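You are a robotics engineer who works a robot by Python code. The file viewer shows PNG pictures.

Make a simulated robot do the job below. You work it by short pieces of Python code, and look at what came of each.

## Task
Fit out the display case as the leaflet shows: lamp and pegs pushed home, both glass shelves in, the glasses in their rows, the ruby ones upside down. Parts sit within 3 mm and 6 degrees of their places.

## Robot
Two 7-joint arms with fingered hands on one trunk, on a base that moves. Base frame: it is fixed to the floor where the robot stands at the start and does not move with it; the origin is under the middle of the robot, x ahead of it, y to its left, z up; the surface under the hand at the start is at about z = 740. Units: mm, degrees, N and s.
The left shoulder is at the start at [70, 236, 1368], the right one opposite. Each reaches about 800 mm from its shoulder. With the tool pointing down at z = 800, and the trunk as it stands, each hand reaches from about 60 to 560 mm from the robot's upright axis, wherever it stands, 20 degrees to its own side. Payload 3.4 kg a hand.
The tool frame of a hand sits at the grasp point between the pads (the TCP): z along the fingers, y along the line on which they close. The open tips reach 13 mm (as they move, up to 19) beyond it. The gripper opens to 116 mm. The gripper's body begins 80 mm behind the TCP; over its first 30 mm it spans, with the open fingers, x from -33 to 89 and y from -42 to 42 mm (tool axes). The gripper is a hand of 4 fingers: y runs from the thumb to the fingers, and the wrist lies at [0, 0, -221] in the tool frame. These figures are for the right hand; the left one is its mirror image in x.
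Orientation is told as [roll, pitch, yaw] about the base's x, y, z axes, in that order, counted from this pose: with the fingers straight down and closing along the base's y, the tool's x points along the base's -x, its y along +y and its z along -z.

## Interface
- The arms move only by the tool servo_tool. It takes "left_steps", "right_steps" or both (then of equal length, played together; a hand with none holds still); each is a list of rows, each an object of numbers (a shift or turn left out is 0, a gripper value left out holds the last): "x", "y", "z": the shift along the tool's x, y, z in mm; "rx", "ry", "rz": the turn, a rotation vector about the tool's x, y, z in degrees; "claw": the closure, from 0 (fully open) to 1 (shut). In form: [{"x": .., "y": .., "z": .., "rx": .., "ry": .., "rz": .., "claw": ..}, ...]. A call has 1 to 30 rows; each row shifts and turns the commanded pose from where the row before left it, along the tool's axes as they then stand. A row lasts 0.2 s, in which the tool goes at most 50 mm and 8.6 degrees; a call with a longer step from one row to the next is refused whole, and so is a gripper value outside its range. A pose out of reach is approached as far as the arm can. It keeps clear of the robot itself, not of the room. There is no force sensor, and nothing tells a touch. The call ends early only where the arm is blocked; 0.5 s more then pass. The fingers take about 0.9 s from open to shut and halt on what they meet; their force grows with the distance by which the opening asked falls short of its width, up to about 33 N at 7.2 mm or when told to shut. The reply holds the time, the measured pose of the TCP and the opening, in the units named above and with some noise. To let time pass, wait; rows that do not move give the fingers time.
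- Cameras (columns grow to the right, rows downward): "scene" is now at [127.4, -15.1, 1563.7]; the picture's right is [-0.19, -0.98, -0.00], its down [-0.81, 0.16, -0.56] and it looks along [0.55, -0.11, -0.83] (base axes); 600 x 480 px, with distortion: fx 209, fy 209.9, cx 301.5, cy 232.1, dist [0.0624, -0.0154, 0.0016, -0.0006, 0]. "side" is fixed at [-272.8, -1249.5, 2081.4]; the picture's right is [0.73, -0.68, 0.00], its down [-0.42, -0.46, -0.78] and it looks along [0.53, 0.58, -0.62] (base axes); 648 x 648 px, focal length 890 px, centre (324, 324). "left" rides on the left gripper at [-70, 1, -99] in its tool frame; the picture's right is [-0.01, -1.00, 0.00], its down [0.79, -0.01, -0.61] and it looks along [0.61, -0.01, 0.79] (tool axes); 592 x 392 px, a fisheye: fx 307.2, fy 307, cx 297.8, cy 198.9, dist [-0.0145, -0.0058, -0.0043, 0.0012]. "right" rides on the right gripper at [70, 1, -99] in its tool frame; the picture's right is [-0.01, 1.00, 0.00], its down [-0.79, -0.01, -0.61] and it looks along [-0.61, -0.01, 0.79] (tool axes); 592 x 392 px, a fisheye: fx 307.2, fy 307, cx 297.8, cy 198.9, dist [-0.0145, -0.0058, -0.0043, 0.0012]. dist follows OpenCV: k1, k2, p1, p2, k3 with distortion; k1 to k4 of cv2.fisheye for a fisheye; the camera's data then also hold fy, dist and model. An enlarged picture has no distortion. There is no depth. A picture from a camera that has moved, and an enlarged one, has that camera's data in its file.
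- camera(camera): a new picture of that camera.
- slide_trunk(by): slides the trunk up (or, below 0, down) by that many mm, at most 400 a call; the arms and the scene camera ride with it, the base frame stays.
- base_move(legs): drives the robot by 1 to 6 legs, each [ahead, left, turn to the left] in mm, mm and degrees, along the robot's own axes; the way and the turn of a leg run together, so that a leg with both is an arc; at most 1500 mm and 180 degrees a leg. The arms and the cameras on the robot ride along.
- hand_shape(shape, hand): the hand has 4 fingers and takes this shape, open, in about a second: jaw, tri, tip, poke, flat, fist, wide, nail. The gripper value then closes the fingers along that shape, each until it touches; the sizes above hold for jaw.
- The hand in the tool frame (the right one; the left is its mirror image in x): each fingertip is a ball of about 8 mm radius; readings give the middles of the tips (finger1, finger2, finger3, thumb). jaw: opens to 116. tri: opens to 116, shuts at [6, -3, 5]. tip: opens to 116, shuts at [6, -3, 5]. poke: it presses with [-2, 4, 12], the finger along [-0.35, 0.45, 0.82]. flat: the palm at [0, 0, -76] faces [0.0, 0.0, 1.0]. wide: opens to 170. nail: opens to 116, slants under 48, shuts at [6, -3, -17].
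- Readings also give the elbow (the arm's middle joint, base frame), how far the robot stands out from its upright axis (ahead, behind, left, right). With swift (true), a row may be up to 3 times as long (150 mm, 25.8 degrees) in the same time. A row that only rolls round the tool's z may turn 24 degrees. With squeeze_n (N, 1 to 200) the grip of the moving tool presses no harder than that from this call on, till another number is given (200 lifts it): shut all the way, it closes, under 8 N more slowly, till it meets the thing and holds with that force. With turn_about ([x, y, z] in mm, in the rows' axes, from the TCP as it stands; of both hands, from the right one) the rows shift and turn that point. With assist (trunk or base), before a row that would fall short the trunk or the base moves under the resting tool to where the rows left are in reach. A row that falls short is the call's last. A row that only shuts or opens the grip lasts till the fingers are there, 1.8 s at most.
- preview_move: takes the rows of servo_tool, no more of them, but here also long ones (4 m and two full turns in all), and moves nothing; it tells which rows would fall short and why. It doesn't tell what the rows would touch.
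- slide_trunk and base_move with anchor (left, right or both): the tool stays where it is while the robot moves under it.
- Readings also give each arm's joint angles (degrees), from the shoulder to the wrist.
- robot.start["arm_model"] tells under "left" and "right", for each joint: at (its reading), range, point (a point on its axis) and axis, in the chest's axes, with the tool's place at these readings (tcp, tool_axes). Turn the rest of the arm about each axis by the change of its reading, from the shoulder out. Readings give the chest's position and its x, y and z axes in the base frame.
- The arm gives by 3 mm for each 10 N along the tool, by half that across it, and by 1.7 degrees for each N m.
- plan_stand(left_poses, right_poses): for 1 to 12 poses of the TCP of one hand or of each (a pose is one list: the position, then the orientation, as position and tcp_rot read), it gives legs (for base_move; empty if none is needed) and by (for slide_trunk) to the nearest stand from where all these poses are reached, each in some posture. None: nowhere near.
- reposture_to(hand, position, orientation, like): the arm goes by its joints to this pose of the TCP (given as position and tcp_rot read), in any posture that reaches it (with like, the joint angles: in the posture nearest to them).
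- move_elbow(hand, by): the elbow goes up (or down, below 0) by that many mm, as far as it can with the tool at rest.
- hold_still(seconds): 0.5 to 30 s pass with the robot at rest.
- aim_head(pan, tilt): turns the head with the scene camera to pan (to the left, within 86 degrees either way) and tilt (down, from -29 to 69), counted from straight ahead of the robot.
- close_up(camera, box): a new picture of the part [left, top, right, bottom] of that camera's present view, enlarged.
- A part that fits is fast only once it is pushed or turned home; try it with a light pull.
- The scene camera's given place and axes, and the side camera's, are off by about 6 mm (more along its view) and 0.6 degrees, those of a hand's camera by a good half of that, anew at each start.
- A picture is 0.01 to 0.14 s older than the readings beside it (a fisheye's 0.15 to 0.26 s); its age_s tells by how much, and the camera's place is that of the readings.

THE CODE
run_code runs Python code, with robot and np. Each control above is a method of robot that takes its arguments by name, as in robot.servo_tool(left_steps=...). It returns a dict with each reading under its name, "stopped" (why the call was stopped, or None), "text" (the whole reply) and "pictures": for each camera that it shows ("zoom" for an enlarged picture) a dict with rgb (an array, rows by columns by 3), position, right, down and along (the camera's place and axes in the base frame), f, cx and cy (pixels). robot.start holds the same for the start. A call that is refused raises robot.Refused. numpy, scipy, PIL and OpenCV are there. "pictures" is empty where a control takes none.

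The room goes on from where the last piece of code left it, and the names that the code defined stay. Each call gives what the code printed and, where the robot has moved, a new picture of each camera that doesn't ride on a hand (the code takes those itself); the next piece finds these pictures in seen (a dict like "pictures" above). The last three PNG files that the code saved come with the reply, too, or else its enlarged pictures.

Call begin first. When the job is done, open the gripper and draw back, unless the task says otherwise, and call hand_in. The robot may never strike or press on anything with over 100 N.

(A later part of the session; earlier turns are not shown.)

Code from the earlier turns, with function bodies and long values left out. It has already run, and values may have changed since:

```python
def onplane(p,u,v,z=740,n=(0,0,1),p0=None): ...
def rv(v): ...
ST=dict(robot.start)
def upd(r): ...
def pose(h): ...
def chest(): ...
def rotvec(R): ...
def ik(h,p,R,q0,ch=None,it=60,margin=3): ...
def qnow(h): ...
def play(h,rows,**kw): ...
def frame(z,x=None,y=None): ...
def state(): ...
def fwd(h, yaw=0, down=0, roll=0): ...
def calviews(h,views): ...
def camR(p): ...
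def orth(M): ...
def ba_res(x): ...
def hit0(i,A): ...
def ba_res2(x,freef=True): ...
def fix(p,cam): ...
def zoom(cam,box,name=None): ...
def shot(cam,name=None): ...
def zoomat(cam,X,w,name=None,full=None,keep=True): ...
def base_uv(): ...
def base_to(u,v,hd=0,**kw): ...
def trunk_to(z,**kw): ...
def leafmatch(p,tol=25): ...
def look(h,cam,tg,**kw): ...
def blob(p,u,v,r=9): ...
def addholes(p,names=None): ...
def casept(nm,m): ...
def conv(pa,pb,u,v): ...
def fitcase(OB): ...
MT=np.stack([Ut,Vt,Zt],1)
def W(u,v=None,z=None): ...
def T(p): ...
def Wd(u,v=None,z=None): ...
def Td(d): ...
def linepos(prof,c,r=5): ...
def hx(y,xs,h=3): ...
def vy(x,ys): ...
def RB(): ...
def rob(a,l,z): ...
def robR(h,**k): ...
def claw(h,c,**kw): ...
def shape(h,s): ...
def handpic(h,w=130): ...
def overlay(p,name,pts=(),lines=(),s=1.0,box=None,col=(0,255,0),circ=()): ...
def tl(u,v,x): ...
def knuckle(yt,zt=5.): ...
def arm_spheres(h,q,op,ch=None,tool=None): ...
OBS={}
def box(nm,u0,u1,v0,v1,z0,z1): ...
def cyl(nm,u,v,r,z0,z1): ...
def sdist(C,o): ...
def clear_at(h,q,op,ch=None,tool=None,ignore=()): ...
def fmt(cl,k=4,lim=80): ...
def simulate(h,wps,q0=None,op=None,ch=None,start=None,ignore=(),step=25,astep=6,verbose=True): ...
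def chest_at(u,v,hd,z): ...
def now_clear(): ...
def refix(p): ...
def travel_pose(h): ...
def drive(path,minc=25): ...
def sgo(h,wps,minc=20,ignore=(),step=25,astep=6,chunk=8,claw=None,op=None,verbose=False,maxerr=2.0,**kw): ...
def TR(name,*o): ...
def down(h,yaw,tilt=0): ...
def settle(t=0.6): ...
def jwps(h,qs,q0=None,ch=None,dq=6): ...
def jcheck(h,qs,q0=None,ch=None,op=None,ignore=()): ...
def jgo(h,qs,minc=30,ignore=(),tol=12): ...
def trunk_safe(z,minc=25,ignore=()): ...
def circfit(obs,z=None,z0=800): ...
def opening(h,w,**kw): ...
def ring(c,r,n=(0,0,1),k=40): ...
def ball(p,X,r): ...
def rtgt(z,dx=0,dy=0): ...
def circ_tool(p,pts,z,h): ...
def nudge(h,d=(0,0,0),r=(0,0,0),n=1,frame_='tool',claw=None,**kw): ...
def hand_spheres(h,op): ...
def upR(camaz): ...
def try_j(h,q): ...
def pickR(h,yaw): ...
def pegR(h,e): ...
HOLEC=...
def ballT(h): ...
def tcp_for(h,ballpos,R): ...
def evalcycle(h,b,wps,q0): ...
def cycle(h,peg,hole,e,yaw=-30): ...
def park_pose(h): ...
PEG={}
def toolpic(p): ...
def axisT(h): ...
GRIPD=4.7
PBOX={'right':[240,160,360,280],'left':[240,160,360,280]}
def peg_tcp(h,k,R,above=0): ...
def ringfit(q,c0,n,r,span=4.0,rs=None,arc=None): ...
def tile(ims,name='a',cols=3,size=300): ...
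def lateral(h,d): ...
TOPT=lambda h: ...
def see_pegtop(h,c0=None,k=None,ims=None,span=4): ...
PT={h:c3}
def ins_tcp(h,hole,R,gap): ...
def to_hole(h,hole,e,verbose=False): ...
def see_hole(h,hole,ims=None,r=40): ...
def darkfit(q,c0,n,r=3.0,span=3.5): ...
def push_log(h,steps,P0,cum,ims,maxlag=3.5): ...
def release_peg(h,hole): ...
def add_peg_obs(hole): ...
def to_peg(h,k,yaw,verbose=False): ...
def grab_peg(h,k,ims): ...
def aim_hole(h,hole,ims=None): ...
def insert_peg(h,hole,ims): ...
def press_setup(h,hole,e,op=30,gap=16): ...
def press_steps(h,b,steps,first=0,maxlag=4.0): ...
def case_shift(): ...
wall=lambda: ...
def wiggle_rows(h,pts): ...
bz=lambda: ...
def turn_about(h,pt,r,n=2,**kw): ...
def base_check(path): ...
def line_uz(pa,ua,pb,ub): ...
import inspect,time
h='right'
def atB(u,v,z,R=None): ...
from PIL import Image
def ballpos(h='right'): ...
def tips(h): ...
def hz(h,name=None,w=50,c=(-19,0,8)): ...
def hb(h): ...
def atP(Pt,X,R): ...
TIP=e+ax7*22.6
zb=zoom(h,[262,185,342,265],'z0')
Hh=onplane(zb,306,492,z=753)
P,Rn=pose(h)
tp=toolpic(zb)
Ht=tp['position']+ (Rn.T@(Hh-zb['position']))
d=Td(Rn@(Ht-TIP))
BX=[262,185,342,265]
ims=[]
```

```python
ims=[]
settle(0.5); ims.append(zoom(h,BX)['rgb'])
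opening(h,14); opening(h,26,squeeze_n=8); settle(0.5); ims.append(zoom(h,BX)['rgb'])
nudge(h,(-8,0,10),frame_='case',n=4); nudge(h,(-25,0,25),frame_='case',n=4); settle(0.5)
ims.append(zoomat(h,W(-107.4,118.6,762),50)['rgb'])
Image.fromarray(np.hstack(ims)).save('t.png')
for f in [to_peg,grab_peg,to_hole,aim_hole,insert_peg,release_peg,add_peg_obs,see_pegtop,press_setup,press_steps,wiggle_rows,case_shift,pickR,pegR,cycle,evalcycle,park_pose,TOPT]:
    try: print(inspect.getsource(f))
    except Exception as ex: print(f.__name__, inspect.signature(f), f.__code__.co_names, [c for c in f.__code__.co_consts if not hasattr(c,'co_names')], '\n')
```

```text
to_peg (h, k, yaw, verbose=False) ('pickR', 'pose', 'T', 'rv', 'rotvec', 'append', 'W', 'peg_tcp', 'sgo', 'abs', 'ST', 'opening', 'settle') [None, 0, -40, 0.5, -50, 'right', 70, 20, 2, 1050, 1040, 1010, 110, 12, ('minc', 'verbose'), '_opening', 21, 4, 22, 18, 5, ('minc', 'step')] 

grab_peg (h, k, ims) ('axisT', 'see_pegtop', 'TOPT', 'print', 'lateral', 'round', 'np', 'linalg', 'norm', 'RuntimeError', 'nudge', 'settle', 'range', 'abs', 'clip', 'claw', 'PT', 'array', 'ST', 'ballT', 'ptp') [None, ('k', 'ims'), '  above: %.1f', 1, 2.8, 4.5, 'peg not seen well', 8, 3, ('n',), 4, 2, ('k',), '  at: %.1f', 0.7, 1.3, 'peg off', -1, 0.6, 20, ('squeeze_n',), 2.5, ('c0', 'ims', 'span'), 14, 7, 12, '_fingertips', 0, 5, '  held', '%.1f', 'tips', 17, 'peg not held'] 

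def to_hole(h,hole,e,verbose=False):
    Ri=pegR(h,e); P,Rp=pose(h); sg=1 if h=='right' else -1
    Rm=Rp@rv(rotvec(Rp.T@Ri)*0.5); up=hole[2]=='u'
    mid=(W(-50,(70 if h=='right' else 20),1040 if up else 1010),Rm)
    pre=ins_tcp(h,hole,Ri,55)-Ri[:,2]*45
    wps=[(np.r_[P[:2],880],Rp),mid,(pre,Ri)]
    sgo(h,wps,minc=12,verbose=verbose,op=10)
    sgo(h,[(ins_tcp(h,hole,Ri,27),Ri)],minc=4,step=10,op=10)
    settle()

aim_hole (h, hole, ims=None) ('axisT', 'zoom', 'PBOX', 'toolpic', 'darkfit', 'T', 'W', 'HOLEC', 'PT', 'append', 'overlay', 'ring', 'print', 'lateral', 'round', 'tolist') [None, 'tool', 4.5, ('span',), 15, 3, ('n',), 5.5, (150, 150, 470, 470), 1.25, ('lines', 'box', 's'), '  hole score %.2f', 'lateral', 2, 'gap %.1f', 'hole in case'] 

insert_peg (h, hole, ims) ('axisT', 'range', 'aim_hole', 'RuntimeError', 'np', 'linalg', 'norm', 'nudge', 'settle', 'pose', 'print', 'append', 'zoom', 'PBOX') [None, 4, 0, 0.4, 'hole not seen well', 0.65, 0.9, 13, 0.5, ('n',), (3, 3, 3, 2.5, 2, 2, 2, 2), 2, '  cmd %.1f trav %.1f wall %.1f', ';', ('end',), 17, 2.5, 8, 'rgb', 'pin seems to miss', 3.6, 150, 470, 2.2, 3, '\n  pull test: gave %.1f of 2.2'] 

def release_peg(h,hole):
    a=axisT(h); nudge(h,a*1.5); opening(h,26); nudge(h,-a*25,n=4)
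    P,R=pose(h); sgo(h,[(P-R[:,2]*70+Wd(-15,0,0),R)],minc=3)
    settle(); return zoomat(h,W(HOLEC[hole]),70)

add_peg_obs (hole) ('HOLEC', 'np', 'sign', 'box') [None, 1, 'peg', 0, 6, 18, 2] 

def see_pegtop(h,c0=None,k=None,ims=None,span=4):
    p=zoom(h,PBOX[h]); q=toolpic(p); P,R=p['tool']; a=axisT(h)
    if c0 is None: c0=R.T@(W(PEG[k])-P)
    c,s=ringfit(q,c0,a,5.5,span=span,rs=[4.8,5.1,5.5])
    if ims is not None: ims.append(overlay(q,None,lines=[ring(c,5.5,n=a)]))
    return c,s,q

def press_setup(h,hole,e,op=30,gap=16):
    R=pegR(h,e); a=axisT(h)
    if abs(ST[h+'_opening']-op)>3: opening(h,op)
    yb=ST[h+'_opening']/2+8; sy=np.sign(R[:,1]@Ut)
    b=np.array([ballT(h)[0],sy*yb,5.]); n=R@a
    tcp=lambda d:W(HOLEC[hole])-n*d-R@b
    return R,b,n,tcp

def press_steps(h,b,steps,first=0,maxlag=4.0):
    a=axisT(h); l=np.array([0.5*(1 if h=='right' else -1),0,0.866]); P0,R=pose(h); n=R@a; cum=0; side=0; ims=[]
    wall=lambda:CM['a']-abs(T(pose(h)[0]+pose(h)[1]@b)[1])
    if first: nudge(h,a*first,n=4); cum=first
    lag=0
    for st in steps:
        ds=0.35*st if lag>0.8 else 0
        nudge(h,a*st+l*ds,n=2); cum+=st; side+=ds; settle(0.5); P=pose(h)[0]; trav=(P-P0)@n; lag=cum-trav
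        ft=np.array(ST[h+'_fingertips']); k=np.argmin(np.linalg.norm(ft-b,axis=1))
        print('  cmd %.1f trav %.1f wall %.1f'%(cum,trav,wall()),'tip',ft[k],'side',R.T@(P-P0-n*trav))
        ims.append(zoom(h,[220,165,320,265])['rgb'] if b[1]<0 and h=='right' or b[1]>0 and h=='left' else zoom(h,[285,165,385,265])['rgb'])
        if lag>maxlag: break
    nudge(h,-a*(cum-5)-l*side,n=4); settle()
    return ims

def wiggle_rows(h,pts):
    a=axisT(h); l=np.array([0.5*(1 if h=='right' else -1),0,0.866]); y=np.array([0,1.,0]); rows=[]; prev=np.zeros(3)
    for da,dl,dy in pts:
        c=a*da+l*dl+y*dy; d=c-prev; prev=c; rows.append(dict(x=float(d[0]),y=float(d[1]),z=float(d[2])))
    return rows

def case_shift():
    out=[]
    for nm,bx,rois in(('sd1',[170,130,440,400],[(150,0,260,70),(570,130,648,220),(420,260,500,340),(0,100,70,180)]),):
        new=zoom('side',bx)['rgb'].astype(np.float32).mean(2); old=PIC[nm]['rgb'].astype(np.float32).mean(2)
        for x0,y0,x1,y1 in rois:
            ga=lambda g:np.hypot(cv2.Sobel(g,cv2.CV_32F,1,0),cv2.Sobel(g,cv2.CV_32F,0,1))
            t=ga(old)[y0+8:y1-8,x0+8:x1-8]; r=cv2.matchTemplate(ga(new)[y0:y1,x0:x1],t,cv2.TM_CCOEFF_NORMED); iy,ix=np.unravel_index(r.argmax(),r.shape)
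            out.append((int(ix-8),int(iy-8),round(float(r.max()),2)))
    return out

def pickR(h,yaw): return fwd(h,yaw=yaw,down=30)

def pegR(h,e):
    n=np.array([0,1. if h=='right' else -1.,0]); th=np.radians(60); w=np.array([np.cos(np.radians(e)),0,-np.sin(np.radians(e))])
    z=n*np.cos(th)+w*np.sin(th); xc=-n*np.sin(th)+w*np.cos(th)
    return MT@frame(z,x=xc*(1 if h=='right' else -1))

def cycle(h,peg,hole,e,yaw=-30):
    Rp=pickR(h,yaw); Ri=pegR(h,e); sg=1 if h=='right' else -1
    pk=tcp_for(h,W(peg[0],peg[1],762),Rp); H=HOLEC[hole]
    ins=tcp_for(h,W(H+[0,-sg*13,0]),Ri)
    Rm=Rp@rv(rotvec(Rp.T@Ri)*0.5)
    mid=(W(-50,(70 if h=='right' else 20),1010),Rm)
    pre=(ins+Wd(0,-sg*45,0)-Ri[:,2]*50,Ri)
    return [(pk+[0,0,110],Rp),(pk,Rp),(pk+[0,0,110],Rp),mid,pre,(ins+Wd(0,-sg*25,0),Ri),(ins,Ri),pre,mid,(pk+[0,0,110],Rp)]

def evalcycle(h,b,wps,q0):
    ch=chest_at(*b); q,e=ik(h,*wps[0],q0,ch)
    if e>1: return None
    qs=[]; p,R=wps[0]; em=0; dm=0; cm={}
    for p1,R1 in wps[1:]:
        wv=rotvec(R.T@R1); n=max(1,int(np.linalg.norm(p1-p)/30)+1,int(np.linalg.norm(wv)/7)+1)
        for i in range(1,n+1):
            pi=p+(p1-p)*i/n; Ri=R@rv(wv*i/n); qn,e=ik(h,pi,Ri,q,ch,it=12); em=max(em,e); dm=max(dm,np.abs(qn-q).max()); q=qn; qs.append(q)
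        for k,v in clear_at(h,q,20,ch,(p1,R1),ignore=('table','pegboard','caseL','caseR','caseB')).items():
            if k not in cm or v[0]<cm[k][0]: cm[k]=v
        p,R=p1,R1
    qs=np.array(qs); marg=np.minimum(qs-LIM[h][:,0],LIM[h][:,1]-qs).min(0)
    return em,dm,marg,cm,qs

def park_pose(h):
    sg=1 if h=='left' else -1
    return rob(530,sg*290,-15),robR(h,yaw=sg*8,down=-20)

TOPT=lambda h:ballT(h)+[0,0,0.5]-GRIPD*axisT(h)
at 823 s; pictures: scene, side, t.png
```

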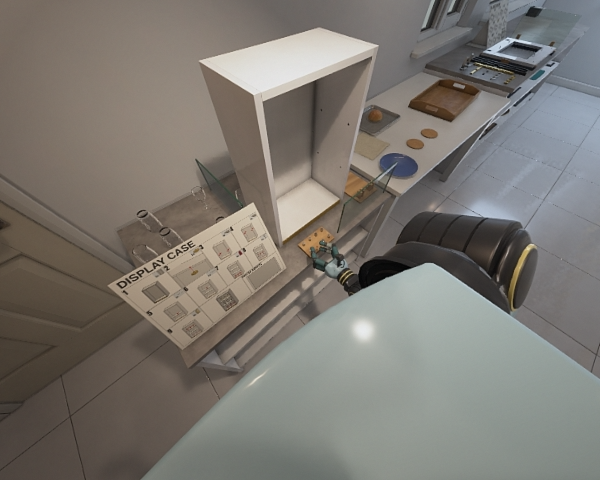

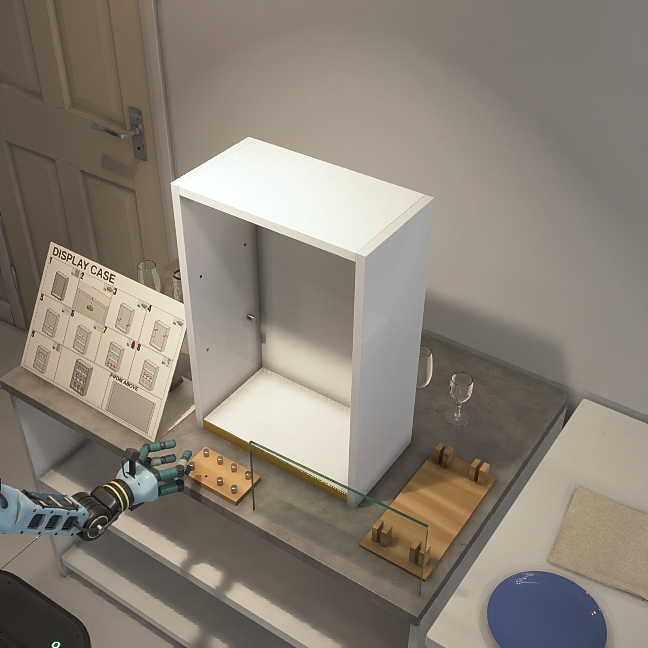

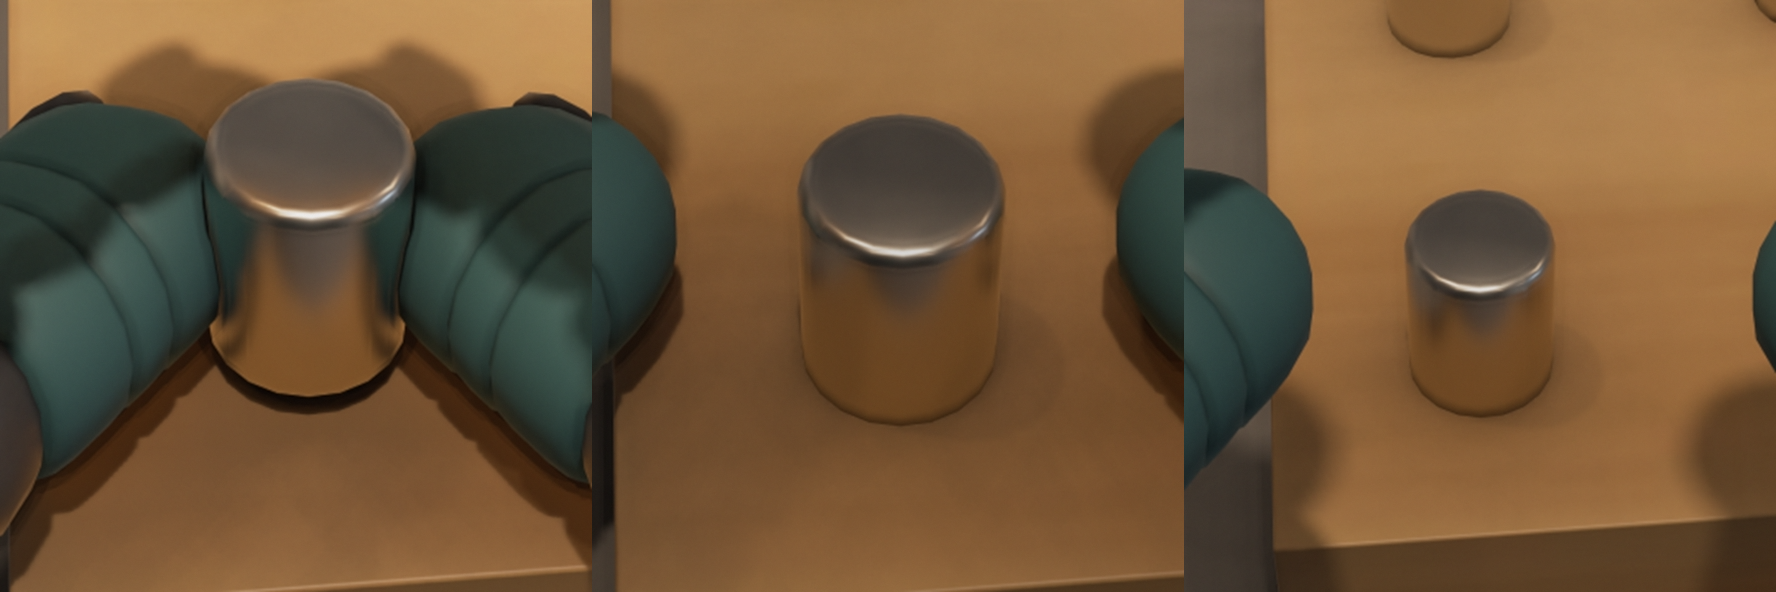

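```python
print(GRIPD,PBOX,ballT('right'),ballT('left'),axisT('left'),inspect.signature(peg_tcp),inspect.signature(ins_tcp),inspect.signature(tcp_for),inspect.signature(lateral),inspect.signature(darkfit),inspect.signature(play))
print(list(OBS))
sgo('left',[park_pose('left')])
P,Rn=pose(h)
sgo(h,[(P+Wd(-30,0,60),fwd(h,-10,20)),(W(-170,130,960),fwd(h,-25,35))],verbose=True)
drive([(-560,400,-12),(-550,365,-12)])
trunk_safe(1160)
state()
```

```text
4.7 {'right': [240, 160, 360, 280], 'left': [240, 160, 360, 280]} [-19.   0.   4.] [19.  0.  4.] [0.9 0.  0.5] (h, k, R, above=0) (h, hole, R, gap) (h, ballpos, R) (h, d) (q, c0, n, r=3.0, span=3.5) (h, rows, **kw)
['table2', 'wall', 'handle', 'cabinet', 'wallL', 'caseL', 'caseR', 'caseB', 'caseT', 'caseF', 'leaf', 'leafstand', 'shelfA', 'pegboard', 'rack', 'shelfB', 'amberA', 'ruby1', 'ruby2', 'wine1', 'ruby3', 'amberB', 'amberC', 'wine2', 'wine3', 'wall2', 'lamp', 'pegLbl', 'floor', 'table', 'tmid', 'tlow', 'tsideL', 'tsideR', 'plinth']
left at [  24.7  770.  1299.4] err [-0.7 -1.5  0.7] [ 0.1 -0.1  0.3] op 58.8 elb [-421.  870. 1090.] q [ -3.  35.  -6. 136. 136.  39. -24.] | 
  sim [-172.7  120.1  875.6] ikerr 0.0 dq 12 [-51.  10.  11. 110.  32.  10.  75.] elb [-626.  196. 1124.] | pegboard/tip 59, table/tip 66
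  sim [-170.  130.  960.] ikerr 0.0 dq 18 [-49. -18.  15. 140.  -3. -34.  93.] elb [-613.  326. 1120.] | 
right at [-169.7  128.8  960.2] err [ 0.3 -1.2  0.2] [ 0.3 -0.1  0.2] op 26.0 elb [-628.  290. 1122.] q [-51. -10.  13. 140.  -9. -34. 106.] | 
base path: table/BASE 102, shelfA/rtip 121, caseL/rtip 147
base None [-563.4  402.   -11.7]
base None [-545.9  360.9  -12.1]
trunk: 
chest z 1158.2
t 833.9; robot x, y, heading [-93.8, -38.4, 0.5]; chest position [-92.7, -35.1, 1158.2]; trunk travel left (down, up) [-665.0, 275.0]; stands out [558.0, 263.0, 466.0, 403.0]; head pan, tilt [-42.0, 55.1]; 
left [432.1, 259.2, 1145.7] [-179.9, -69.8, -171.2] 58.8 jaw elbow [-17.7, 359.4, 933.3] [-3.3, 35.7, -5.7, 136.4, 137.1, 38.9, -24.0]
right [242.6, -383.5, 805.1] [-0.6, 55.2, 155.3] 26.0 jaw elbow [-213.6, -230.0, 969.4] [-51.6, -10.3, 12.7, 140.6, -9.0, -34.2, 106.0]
at 834 s; pictures: scene, side
```

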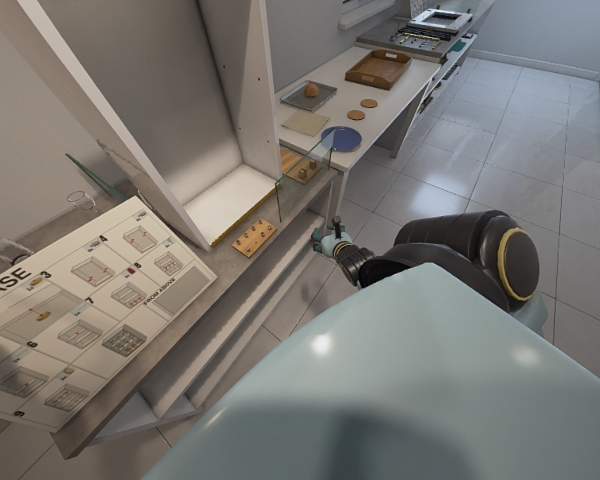

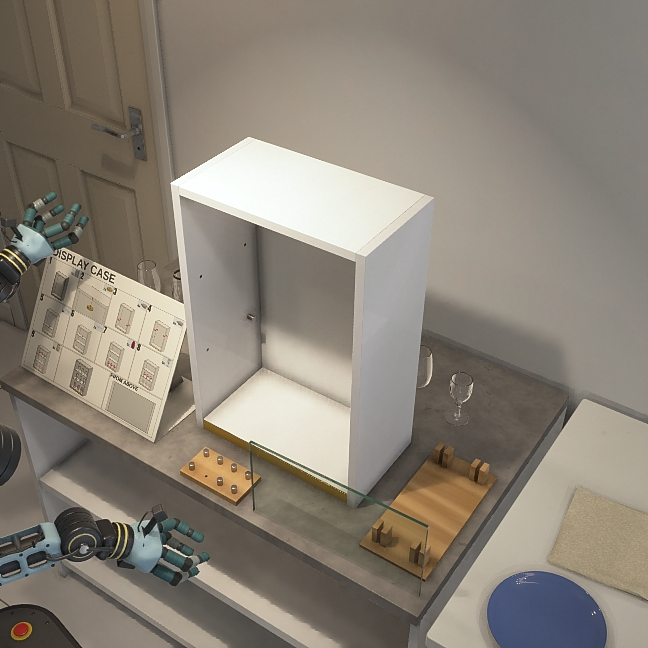

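```python
print(T(pose(h)[0]))
wps=cycle(h,PEG['F1'],'Lfl',35,yaw=-20)
r=simulate(h,[(W(-200,60,880),fwd(h,-22,33))]+wps,ignore=('pegboard','table'))
```

```text
[-293.2  -49.5  805.1]
  sim [-200.   60.  880.] ikerr 23.8 dq 5 [-39. -20.  -9. 141. -26. -43.  92.] elb [-643.  244.  943.] | 
  sim [-101.8  116.6  890.5] ikerr 11.7 dq 5 [-21. -20. -17. 130. -34. -53.  99.] elb [-569.  232.  911.] | 
  sim [-101.8  116.6  780.5] ikerr 0.0 dq 4 [-23. -18. -10. 113. -37. -33. 109.] elb [-583.  224.  910.] | leaf/knuckle 63, caseF/tip 76
  sim [-101.8  116.6  890.5] ikerr 0.0 dq 4 [-21. -20. -17. 130. -34. -53.  99.] elb [-569.  231.  911.] | leaf/knuckle 70
  sim [ -50.   70. 1010.] ikerr 0.0 dq 8 [  25.  -20.   10.  124.   -0. -103.  115.] elb [-377.  179.  936.] | 
  sim [  3.2  79.1 960. ] ikerr 0.0 dq 3 [ 32. -20.  30. 101.  25. -98. 137.] elb [-354.  165.  950.] | shelfA/cam 52, caseL/tip 73
  sim [ 38.7 124.1 935.2] ikerr 0.0 dq 4 [ 30. -20.  22.  94.  25. -87. 139.] elb [-361.  170.  946.] | caseL/tip 29, shelfA/cam 52
  sim [ 38.7 149.1 935.2] ikerr 0.0 dq 3 [ 27. -20.  17.  95.  25. -84. 143.] elb [-370.  174.  940.] | caseL/tip 4, leaf/tip 57, shelfA/cam 79
  sim [  3.2  79.1 960. ] ikerr 0.0 dq 3 [ 29. -14.  23. 101.  32. -95. 142.] elb [-367.  140.  936.] | caseL/tip 21, shelfA/cam 52, leaf/tip 74
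  sim [ -50.   70. 1010.] ikerr 0.0 dq 3 [  23.   -2.    2.  124.   14. -101.  132.] elb [-396.  100.  918.] | shelfA/cam 66, caseL/tip 73
  sim [-101.8  116.6  890.5] ikerr 0.0 dq 7 [ -7.  13. -30. 130. -30. -71. 131.] elb [-543.   72.  888.] |
at 834 s; pictures: none, as the robot has not moved
```

```python
ch=chest()
for seed in ([-7,13,-30,130,-30,-71,131],[0,30,-40,130,-30,-80,140],[5,45,-45,130,-25,-85,150]):
    q0,e=ik(h,*wps[0],np.array(seed,float),ch); print(np.round(q0),e)
    r=simulate(h,wps[1:],q0=q0,start=wps[0],ignore=('pegboard','table'))
```

```text
[ -7.  13. -30. 130. -30. -71. 131.] 0.04088611515426177
  sim [-101.8  116.6  780.5] ikerr 0.0 dq 4 [-12.  14. -30. 113. -39. -53. 145.] elb [-567.   74.  890.] | leaf/knuckle 63, caseF/tip 76
  sim [-101.8  116.6  890.5] ikerr 0.0 dq 4 [ -7.  13. -30. 130. -30. -71. 131.] elb [-543.   73.  888.] | leaf/knuckle 70
  sim [ -50.   70. 1010.] ikerr 0.0 dq 7 [  23.   -3.    2.  124.   13. -101.  131.] elb [-395.  105.  918.] | 
  sim [  3.2  79.1 960. ] ikerr 0.0 dq 3 [ 29. -15.  24. 101.  31. -95. 142.] elb [-365.  144.  938.] | shelfA/cam 52, caseL/tip 73
  sim [ 38.7 124.1 935.2] ikerr 0.0 dq 3 [ 29. -18.  20.  94.  27. -86. 141.] elb [-363.  164.  943.] | caseL/tip 29, shelfA/cam 52
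  sim [ 38.7 149.1 935.2] ikerr 0.0 dq 2 [ 27. -20.  17.  95.  25. -84. 143.] elb [-370.  174.  940.] | caseL/tip 4, leaf/tip 57, shelfA/cam 79
  sim [  3.2  79.1 960. ] ikerr 0.0 dq 3 [ 29. -14.  23. 101.  32. -95. 142.] elb [-367.  140.  936.] | caseL/tip 21, shelfA/cam 52, leaf/tip 74
  sim [ -50.   70. 1010.] ikerr 0.0 dq 3 [  23.   -2.    2.  124.   14. -101.  132.] elb [-396.  100.  918.] | shelfA/cam 66, caseL/tip 73
  sim [-101.8  116.6  890.5] ikerr 0.0 dq 7 [ -7.  13. -30. 130. -30. -71. 131.] elb [-543.   72.  888.] | 
[  2.  26. -38. 130. -25. -77. 143.] 0.01641898694123316
  sim [-101.8  116.6  780.5] ikerr 0.0 dq 4 [ -3.  25. -41. 113. -36. -61. 157.] elb [-539.   19.  903.] | leaf/knuckle 63, caseF/tip 76
  sim [-101.8  116.6  890.5] ikerr 0.0 dq 4 [  2.  26. -38. 130. -26. -77. 143.] elb [-517.   13.  906.] | leaf/knuckle 70
  sim [ -50.   70. 1010.] ikerr 0.0 dq 8 [ 23.  12.  -4. 124.  24. -97. 144.] elb [-410.   37.  924.] | 
  sim [  3.2  79.1 960. ] ikerr 0.0 dq 3 [ 25.  -1.  13. 101.  43. -88. 152.] elb [-390.   91.  922.] | shelfA/cam 52, caseL/tip 73
  sim [ 38.7 124.1 935.2] ikerr 0.0 dq 3 [ 26.  -6.   8.  94.  38. -79. 151.] elb [-381.  112.  926.] | caseL/tip 29, shelfA/cam 52
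  sim [ 38.7 149.1 935.2] ikerr 0.0 dq 1 [ 25.  -8.   6.  95.  35. -78. 153.] elb [-384.  125.  924.] | caseL/tip 4, leaf/tip 57, shelfA/cam 79
  sim [  3.2  79.1 960. ] ikerr 0.0 dq 2 [ 25.  -2.  14. 101.  43. -88. 152.] elb [-390.   91.  922.] | caseL/tip 21, shelfA/cam 52, leaf/tip 74
  sim [ -50.   70. 1010.] ikerr 0.0 dq 3 [ 23.  12.  -4. 124.  24. -97. 144.] elb [-410.   38.  924.] | shelfA/cam 66, caseL/tip 73
  sim [-101.8  116.6  890.5] ikerr 0.0 dq 8 [  2.  25. -38. 130. -26. -77. 143.] elb [-518.   15.  905.] | 
[ 10.  34. -46. 130. -22. -81. 152.] 0.0008087173221041999
  sim [-101.8  116.6  780.5] ikerr 0.0 dq 4 [  5.  32. -51. 113. -33. -66. 165.] elb [-515.  -13.  918.] | leaf/knuckle 63, caseF/tip 76
  sim [-101.8  116.6  890.5] ikerr 0.0 dq 4 [ 10.  33. -46. 130. -22. -81. 152.] elb [-494.  -24.  927.] | leaf/knuckle 70
  sim [ -50.   70. 1010.] ikerr 0.0 dq 8 [ 25.  25. -10. 124.  32. -91. 154.] elb [-422.  -16.  944.] | 
  sim [  3.2  79.1 960. ] ikerr 0.0 dq 3 [ 23.  11.   5. 101.  52. -80. 159.] elb [-411.   41.  923.] | shelfA/cam 52, caseL/tip 73
  sim [ 38.7 124.1 935.2] ikerr 0.0 dq 3 [ 25.   6.  -1.  94.  47. -72. 159.] elb [-394.   65.  925.] | caseL/tip 29, shelfA/cam 52
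  sim [ 38.7 149.1 935.2] ikerr 0.0 dq 2 [ 24.   4.  -4.  95.  44. -71. 161.] elb [-395.   76.  922.] | caseL/tip 4, leaf/tip 57, shelfA/forearm 78
  sim [  3.2  79.1 960. ] ikerr 0.0 dq 2 [ 23.  11.   5. 101.  52. -80. 159.] elb [-411.   41.  923.] | caseL/tip 21, shelfA/cam 52, leaf/tip 74
  sim [ -50.   70. 1010.] ikerr 0.0 dq 3 [ 25.  25. -10. 124.  32. -91. 154.] elb [-422.  -16.  944.] | shelfA/cam 66, caseL/tip 73
  sim [-101.8  116.6  890.5] ikerr 0.0 dq 8 [ 10.  34. -46. 130. -22. -81. 152.] elb [-494.  -24.  927.] |
at 834 s; pictures: none, as the robot has not moved
```

```python
TH=70.
def sgn(h): return 1 if h=='right' else -1
def axisT(h): return np.array([-sgn(h)*np.sin(np.radians(TH)),0,np.cos(np.radians(TH))])
def latT(h): return np.array([sgn(h)*np.cos(np.radians(TH)),0,np.sin(np.radians(TH))])
def ballT(h): return np.array([-19.*sgn(h),0,4.7])
GRIPD=5.0
def TOPT(h): return ballT(h)-GRIPD*axisT(h)
def pickR(h,yaw): return fwd(h,yaw=yaw,down=90-TH)
def pegR(h,e):
    n=np.array([0,1.*sgn(h),0]); th=np.radians(TH); w=np.array([np.cos(np.radians(e)),0,-np.sin(np.radians(e))])
    z=n*np.cos(th)+w*np.sin(th); xc=-n*np.sin(th)+w*np.cos(th)
    return MT@frame(z,x=xc*sgn(h))
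def lateral(h,d): a=axisT(h); return d-a*(d@a)
def pegpose(h,k,yaw,above=0):
    R=pickR(h,yaw); return (W(PEG[k])+[0,0,above]-R@TOPT(h),R)
PLEN=22.6
def holepose(h,hole,e,gap,top=None):
    # gap: pin tip to wall
    R=pegR(h,e); top=TOPT(h) if top is None else top
    return (W(HOLEC[hole])-R@(top+axisT(h)*(PLEN+gap)),R)
def midpose(h,Rp,Ri,hole):
    return (W(-70,(80 if h=='right' else 20),1040 if hole[2]=='u' else 990),Rp@rv(rotvec(Rp.T@Ri)*0.5))
def prepose(h,hole,e):
    P,R=holepose(h,hole,e,35); return (P-R[:,2]*50,R)
def cycle2(h,k,hole,e,yaw):
    Rp=pickR(h,yaw); Ri=pegR(h,e); m=midpose(h,Rp,Ri,hole); pre=prepose(h,hole,e)
    return [pegpose(h,k,yaw,110),pegpose(h,k,yaw),pegpose(h,k,yaw,110),m,pre,holepose(h,hole,e,12),holepose(h,hole,e,-8.6),pre,m,pegpose(h,k,yaw,110)]
for k,hole,e,yaw in(('F1','Lfl',35,-20),('B1','Lbu',15,-20),('B2','Lfu',15,-20)):
    wps=cycle2(h,k,hole,e,yaw)
    q0,er=ik(h,*wps[0],np.array([2,26,-38,130,-25,-77,143.]),ch); print(k,hole,np.round(q0),er)
    r=simulate(h,wps[1:],q0=q0,start=wps[0],op=12)
```

```text
F1 Lfl [ -2.  28. -41. 128. -40. -69. 152.] 0.0005737394981963421
  sim [-105.5  117.9  782.7] ikerr 0.0 dq 4 [ -7.  25. -42. 109. -54. -55. 169.] elb [-556.   28.  901.] | pegboard/tip 2, table/tip 13, leaf/knuckle 66
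  sim [-105.5  117.9  892.7] ikerr 0.0 dq 4 [ -4.  26. -39. 128. -41. -67. 150.] elb [-545.   17.  904.] | pegboard/tip 24, table/tip 35, leaf/knuckle 72
  sim [-70.  80. 990.] ikerr 0.0 dq 7 [ 11.  15. -10. 133.  11. -87. 150.] elb [-462.   40.  904.] | 
  sim [ -3.1  91.4 964.4] ikerr 0.0 dq 3 [ 20.  -1.   6. 111.  32. -83. 162.] elb [-411.   97.  911.] | caseL/tip 61, shelfA/cam 65
  sim [ 35.4 131.5 937.5] ikerr 0.0 dq 3 [ 21.  -5.   0. 101.  27. -74. 162.] elb [-399.  116.  916.] | caseL/tip 21, shelfA/cam 68, leaf/tip 74
  sim [ 35.4 152.1 937.5] ikerr 0.0 dq 3 [ 21.  -7.  -2. 102.  24. -74. 163.] elb [-400.  126.  915.] | caseL/tip 0, leaf/tip 54, leafstand/tip 79
  sim [ -3.1  91.4 964.4] ikerr 0.0 dq 2 [ 20.  -1.   6. 111.  32. -83. 162.] elb [-411.   97.  911.] | caseL/tip 16, shelfA/cam 65, leaf/tip 68
  sim [-70.  80. 990.] ikerr 0.0 dq 3 [ 11.  14. -10. 133.  11. -87. 150.] elb [-461.   41.  904.] | caseL/tip 62, shelfA/cam 75
  sim [-105.5  117.9  892.7] ikerr 0.0 dq 7 [ -5.  26. -39. 128. -41. -67. 150.] elb [-546.   20.  903.] | 
B1 Lbu [  5.  24. -40. 120. -36. -67. 150.] 0.0004346429264162947
  sim [-61.6 117.7 782.7] ikerr 0.0 dq 4 [  2.  22. -43. 102. -50. -54. 168.] elb [-516.   34.  898.] | pegboard/tip 2, table/tip 13, caseF/tip 45, leaf/knuckle 53
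  sim [-61.6 117.7 892.7] ikerr 0.0 dq 4 [  5.  23. -40. 120. -36. -67. 150.] elb [-503.   21.  903.] | pegboard/tip 24, table/tip 35, caseF/tip 51, leaf/knuckle 54
  sim [ -70.   80. 1040.] ikerr 0.0 dq 7 [ 12.  22.  -8. 138.  19. -78. 152.] elb [-470.    6.  915.] | caseL/dist 63
  sim [ 124.5   91.4 1128.9] ikerr 0.0 dq 7 [ 48.   2.  -1.  85.  37. -64. 160.] elb [-313.   64.  996.] | caseL/knuckle 57, caseB/tip 58
  sim [ 169.9  131.5 1116.7] ikerr 0.0 dq 5 [ 53.  -3.  -4.  72.  34. -56. 159.] elb [-293.   86. 1018.] | caseB/tip 13, caseL/tip 21
  sim [ 169.9  152.1 1116.7] ikerr 0.0 dq 3 [ 53.  -5.  -5.  73.  31. -55. 161.] elb [-293.   95. 1016.] | caseL/tip 0, caseB/tip 13
  sim [ 124.5   91.4 1128.9] ikerr 0.0 dq 4 [ 48.   2.  -1.  85.  37. -64. 160.] elb [-313.   64.  996.] | caseL/tip 16, caseB/tip 24
  sim [ -70.   80. 1040.] ikerr 0.0 dq 7 [ 12.  22.  -8. 138.  19. -78. 152.] elb [-470.    6.  915.] | caseL/knuckle 57, caseB/tip 80
  sim [-61.6 117.7 892.7] ikerr 0.0 dq 7 [  5.  23. -40. 120. -36. -67. 150.] elb [-503.   22.  903.] | caseL/dist 58, leaf/knuckle 76
B2 Lfu [  3.  28. -36. 122. -32. -63. 150.] 0.0008096687926752282
  sim [-61.6  82.2 782.7] ikerr 0.0 dq 4 [ -0.  25. -38. 103. -47. -50. 167.] elb [-527.   19.  903.] | pegboard/tip 2, table/tip 13, caseF/tip 45, caseL/knuckle 76
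  sim [-61.6  82.2 892.7] ikerr 0.0 dq 4 [  3.  28. -35. 122. -32. -63. 150.] elb [-514.   -0.  912.] | pegboard/tip 24, table/tip 35, caseF/tip 51, caseL/knuckle 76
  sim [ -70.   80. 1040.] ikerr 0.0 dq 7 [ 12.  24.  -9. 138.  19. -78. 155.] elb [-471.   -4.  920.] | shelfA/knuckle 76, caseL/knuckle 79
  sim [  -9.7   91.4 1128.9] ikerr 0.0 dq 4 [ 29.   6.   4. 121.  40. -79. 169.] elb [-382.   58.  934.] | caseL/tip 62
  sim [  35.7  131.5 1116.7] ikerr 0.0 dq 3 [ 32.   1.  -3. 113.  32. -72. 169.] elb [-364.   81.  941.] | caseL/tip 21
  sim [  35.7  152.1 1116.7] ikerr 0.0 dq 4 [ 31.  -3.  -4. 114.  28. -73. 169.] elb [-363.  100.  939.] | caseL/tip 0
  sim [  -9.7   91.4 1128.9] ikerr 0.0 dq 3 [ 29.   3.   6. 121.  38. -81. 167.] elb [-378.   70.  934.] | caseL/tip 16
  sim [ -70.   80. 1040.] ikerr 0.0 dq 4 [ 11.  19.  -7. 138.  18. -79. 150.] elb [-468.   17.  911.] | caseL/tip 63
  sim [-61.6  82.2 892.7] ikerr 0.0 dq 7 [  0.  25. -32. 122. -33. -61. 146.] elb [-522.   16.  904.] | shelfA/knuckle 76, caseL/knuckle 76
at 834 s; pictures: none, as the robot has not moved
```

```python
def grab2(h,k,yaw,ims,sq=5):
    a=axisT(h)
    if abs(ST[h+'_opening']-22)>3.5: opening(h,22,squeeze_n=8)
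    sgo(h,[pegpose(h,k,yaw,16)],minc=4,step=12); settle()
    c,s,q=see_pegtop(h,k=k,ims=ims); d=c-TOPT(h); print('  above: s %.1f'%s,np.round(lateral(h,d),2),'ax %.1f'%(d@a))
    if s<2.5 or np.linalg.norm(lateral(h,d))>4.5: raise RuntimeError('peg not seen well')
    nudge(h,lateral(h,d)+a*6,n=3); nudge(h,a*(d@a-6),n=4); settle()
    for i in range(5):
        c,s,q=see_pegtop(h,k=k); d=c-TOPT(h); l=lateral(h,d); print('  at: s %.1f'%s,np.round(l,2),'ax %.1f'%(d@a))
        if s<2.5 or np.linalg.norm(l)>4: raise RuntimeError('peg off')
        if abs(l@latT(h))<0.45 and abs(l[1])<0.9 and abs(d@a)<1.3: break
        nudge(h,l*0.9+a*np.clip((d@a)*0.6,-1.5,1.5),n=2); settle()
    c,s,q=see_pegtop(h,k=k,ims=ims)
    claw(h,1,squeeze_n=sq); settle(0.8)
    c,s,q=see_pegtop(h,c0=c,ims=ims,span=2.5); print('  shut: s %.1f'%s,np.round(lateral(h,c-TOPT(h)),2),'ax %.1f'%((c-TOPT(h))@a))
    nudge(h,-a*14,n=7); settle()
    c,s,q=see_pegtop(h,c0=c,ims=ims,span=2.5); PT[h]=c; print('  held: s %.1f'%s,np.round(lateral(h,c-TOPT(h)),2),farsep(h))
def farsep(h):
    ft=tips(h); f=ft[ft[:,0]*sgn(h)<0]; return round(abs(f[0,1]-f[1,1]),1)
h='right'
w0=pegpose(h,'F1',-14,110)
q0,er=ik(h,*w0,np.array([-6,20,-35,128,-38,-66,145.]),ch); print(np.round(q0),er)
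qa,er=ik(h,W(-230,40,900),fwd(h,-20,25),(q0+qnow(h))/2,ch); print(np.round(qa),er)
jgo(h,[qa,q0])
ims=[]
grab2(h,'F1',-14,ims)
tile(ims,'t',4,450)
```

```text
[ -9.  27. -34. 130. -35. -59. 145.] 0.01941439837715908
[-50.  -8.  -4. 141. -25. -20. 108.] 40.983058662742195
joint path: caseL/tip 92, shelfA/tip 97, leaf/dist 104, pegboard/tip 105, table/tip 113 lowest tcp 806
right None [-213.5   40.2  871.8] [-50.  -9.  -4. 141. -24. -20. 105.] dq [-0. -1. -0.  0.  1.  0. -2.]
right None [-104.7  118.2  890. ] [-11.  23. -31. 130. -36. -56. 141.] dq [-3. -4.  3.  0. -1.  2. -4.]
right at [-105.4  117.1  800.4] err [ 0.1 -1.   1.7] [ 0.1 -0.  -0.2] op 21.3 elb [-589.   49.  898.] q [-16.  20. -31. 115. -50. -42. 155.] | pegboard/tip 19, table/tip 30
  above: s 3.6 [-0.7 -1.7 -2. ] ax 17.5
  at: s 3.7 [-0.2  0.3 -0.5] ax -0.4
  at: s 3.5 [-0.1  0.4 -0.4] ax -0.3
  shut: s 4.0 [-0.1  0.6 -0.1] ax -0.3
  held: s 3.9 [0.  0.6 0.1] 22.5
at 848 s; pictures: scene, side, t.png
```

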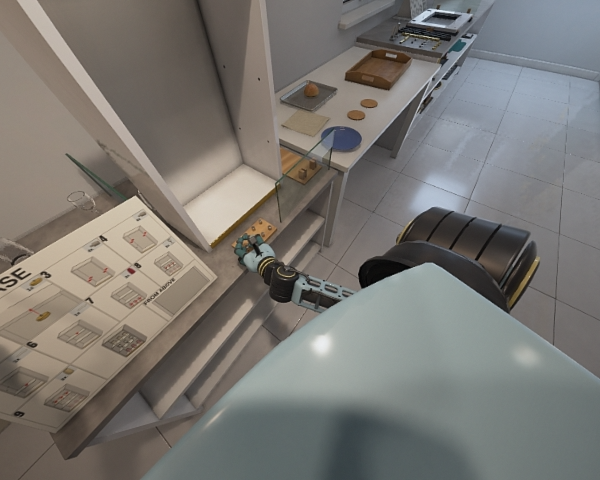

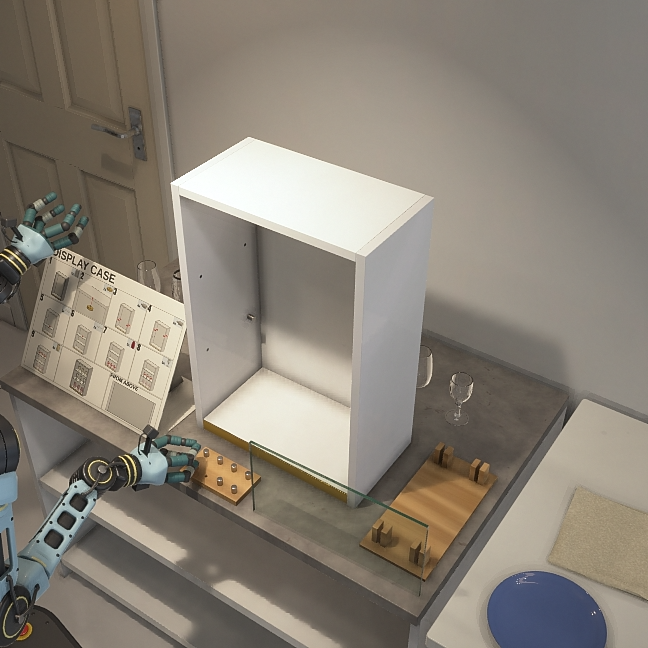

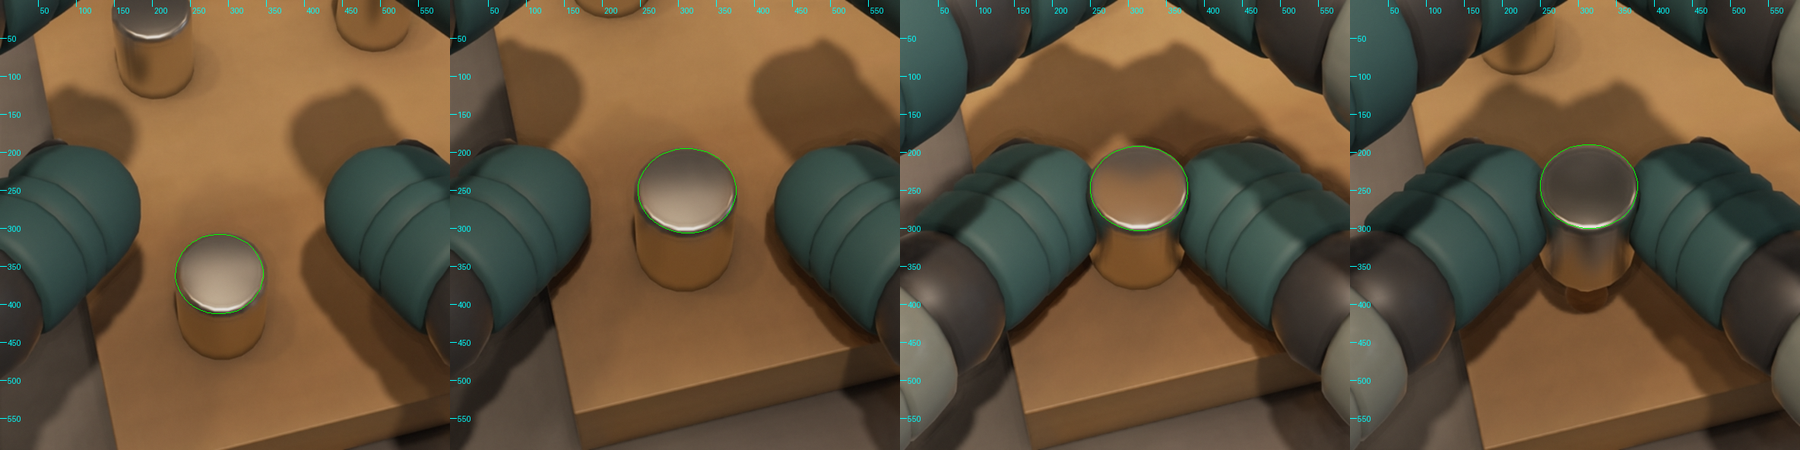

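```python
def carry2(h,hole,e,ims):
    P,Rp=pose(h); Ri=pegR(h,e)
    sgo(h,[(np.r_[P[:2],885],Rp),midpose(h,Rp,Ri,hole),prepose(h,hole,e)],minc=10,step=10,astep=3.5,chunk=30,op=10)
    sgo(h,[holepose(h,hole,e,14,PT[h])],minc=4,step=7,op=10,chunk=30); settle()
    c,s,q=see_pegtop(h,c0=PT[h],ims=ims,span=3); print('  carried: s %.1f'%s,'moved',np.round(c-PT[h],2),farsep(h))
    if s<2.5 or farsep(h)<17 or np.linalg.norm(c-PT[h])>1.5: raise RuntimeError('peg crept or lost')
    PT[h]=c
def aim2(h,hole,ims=None,span=4.5,c0=None):
    a=axisT(h); p=zoom(h,PBOX[h]); q=toolpic(p); P,R=p['tool']
    if c0 is None: c0=R.T@(W(HOLEC[hole])-P)
    c,s=darkfit(q,c0,a,span=span)
    tip=PT[h]+a*PLEN; d=c-tip; gap=d@a; l=lateral(h,d)
    if ims is not None: ims.append(overlay(q,None,lines=[ring(c,3,n=a),ring(tip+a*gap,2.5,n=a),ring(PT[h],5.5,n=a)],box=(170,170,450,450),s=1.6))
    print('  hole s %.2f'%s,'l %.2f y %.2f gap %.1f'%(l@latT(h),l[1],gap),'in case',T(P+R@c))
    return l,gap,s,c
ims=[]
carry2(h,'Lfl',35,ims)
l,gap,s,c=aim2(h,'Lfl',ims)
tile(ims,'t',2,600)
```

```text
right at [ -1.   92.7 964.1] err [ 2.1  1.3 -0.3] [-0.2 -0.2  0. ] op 1.8 elb [-399.  142.  915.] q [ 20. -12.  12. 112.  25. -87. 153.] | caseL/tip 60
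right at [ 34.6 129.7 937.6] err [-1.1 -0.1 -0.4] [-0.3 -0.2  0. ] op 1.8 elb [-397.  139.  919.] q [ 21. -11.   5. 103.  23. -77. 156.] | caseL/tip 23
  carried: s 3.0 moved [-0.1 -0.5 -0.4] 22.5
  hole s 0.33 l 0.51 y 0.48 gap 13.8 in case [ 33.  180.6 937.8]
at 860 s; pictures: scene, side, t.png
```

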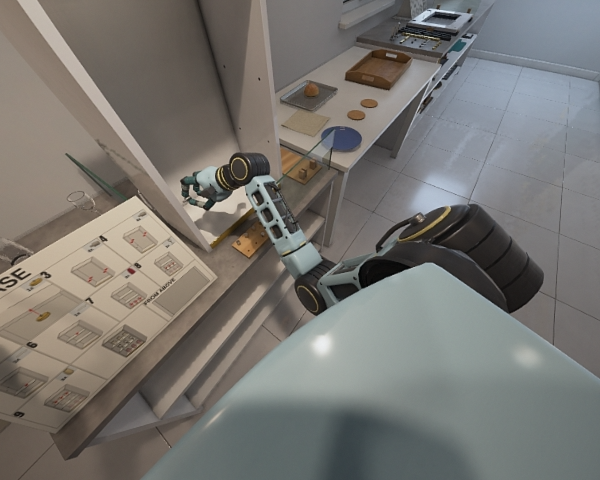

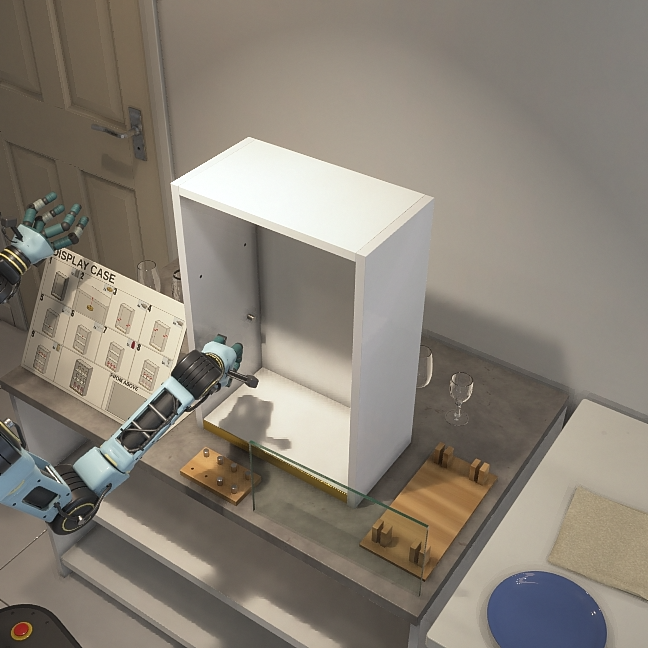

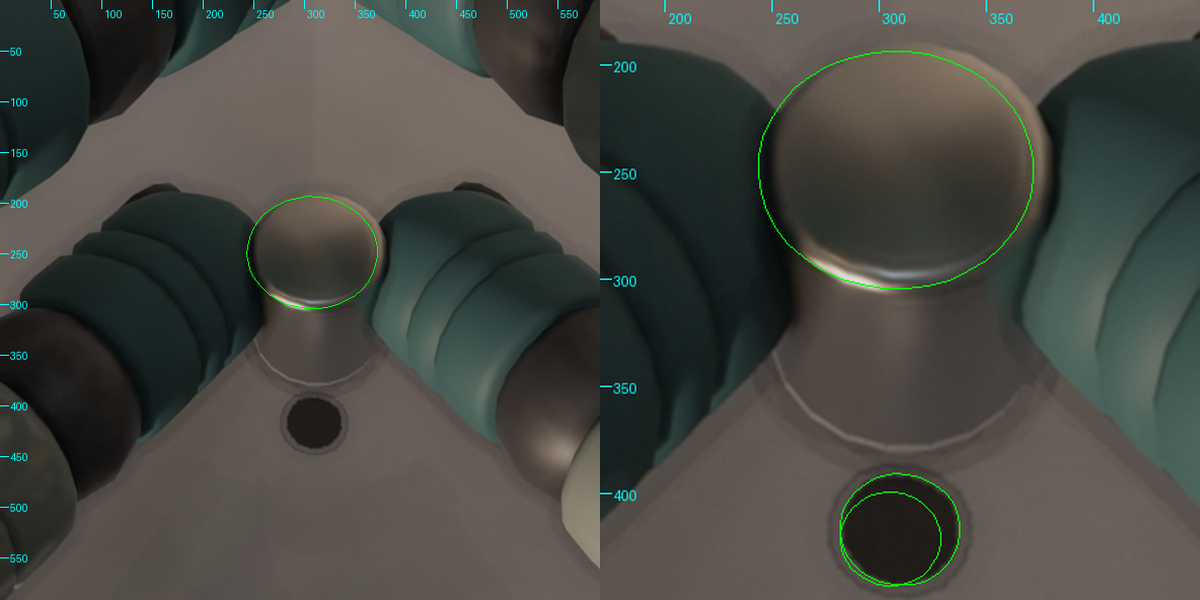

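```python
PT[h]=PT[h]-np.array([-0.1,-0.5,-0.4])*0.85
from scipy.ndimage import map_coordinates, gaussian_filter
def projq(q,X):
    X=np.atleast_2d(X)-q['position']; z=X@q['along']
    return np.c_[q['cx']+q['f']*(X@q['right'])/z,q['cy']+q['f']*(X@q['down'])/z]
def holefit(h,q,c0,span=2.5,r=2.9):
    a=axisT(h); l=latT(h); y=np.array([0,1.,0]); g=gaussian_filter(q['rgb'].astype(np.float32).mean(2),1.0)
    an=np.linspace(0,2*np.pi,48,endpoint=False); D=np.outer(np.cos(an),l)+np.outer(np.sin(an),y)
    sh=PT[h]+a*14; best=(-1e9,None)
    def vis(X):
        dd=X-q['position']; t=((sh-q['position'])@a)/(dd@a); Y=q['position']+dd*t[:,None]-sh
        return (np.linalg.norm(Y,axis=1)>6.35)&(Y@l<0)
    def sc(c):
        m=vis(c+D*(r-0.45))
        if m.sum()<8: return -1,0
        pi=projq(q,c+D[m]*(r-0.45)); po=projq(q,c+D[m]*(r+0.45))
        vi=map_coordinates(g,pi.T[::-1],order=1); vo=map_coordinates(g,po.T[::-1],order=1)
        return float(np.sum(np.clip((vo-vi)/(vo+vi+1e-6),-0.5,0.5))/(m.sum()+6)),int(m.sum())
    for st,sp in((0.4,span),(0.1,0.4)):
        cc=c0 if best[1] is None else best[1]
        for dl in np.arange(-sp,sp+1e-6,st):
            for dy in np.arange(-sp,sp+1e-6,st):
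                c=cc+l*dl+y*dy; s,n=sc(c)
                if s>best[0]: best=(s,c,n)
    return best[1],best[0],best[2]
def aim3(h,hole,ims=None,span=2.5,first=False):
    a=axisT(h); p=zoom(h,PBOX[h]); q=toolpic(p); P,R=p['tool']
    c0=R.T@(W(HOLEC[hole])-P); tip=PT[h]+a*PLEN
    if not first: c0=tip+a*((c0-tip)@a)
    c,s,n=holefit(h,q,c0,span)
    d=c-tip; gap=d@a; l=lateral(h,d)
    if ims is not None: ims.append(overlay(q,None,lines=[ring(c,3.3,n=a),ring(PT[h]+a*14,6.3,n=a)],box=(190,170,430,450),s=1.6))
    print('  hole s %.2f n %d'%(s,n),'l %.2f y %.2f gap %.1f'%(l@latT(h),l[1],gap))
    return l,gap,s,n
ims=[]; a=axisT(h)
l,gap,s,n=aim3(h,'Lfl',ims,first=True)
for g in (8,4.5,2):
    nudge(h,l*0.8+a*(gap-g),n=3); settle()
    l,gap,s,n=aim3(h,'Lfl',ims)
tile(ims,'t',4,450)
```

```text
hole s 0.39 n 48 l 0.22 y 0.12 gap 13.8
  hole s 0.38 n 33 l 0.70 y 0.20 gap 8.6
  hole s 0.39 n 24 l 0.50 y -0.10 gap 4.8
  hole s 0.38 n 18 l 0.00 y -0.20 gap 2.0
at 865 s; pictures: scene, side, t.png
```

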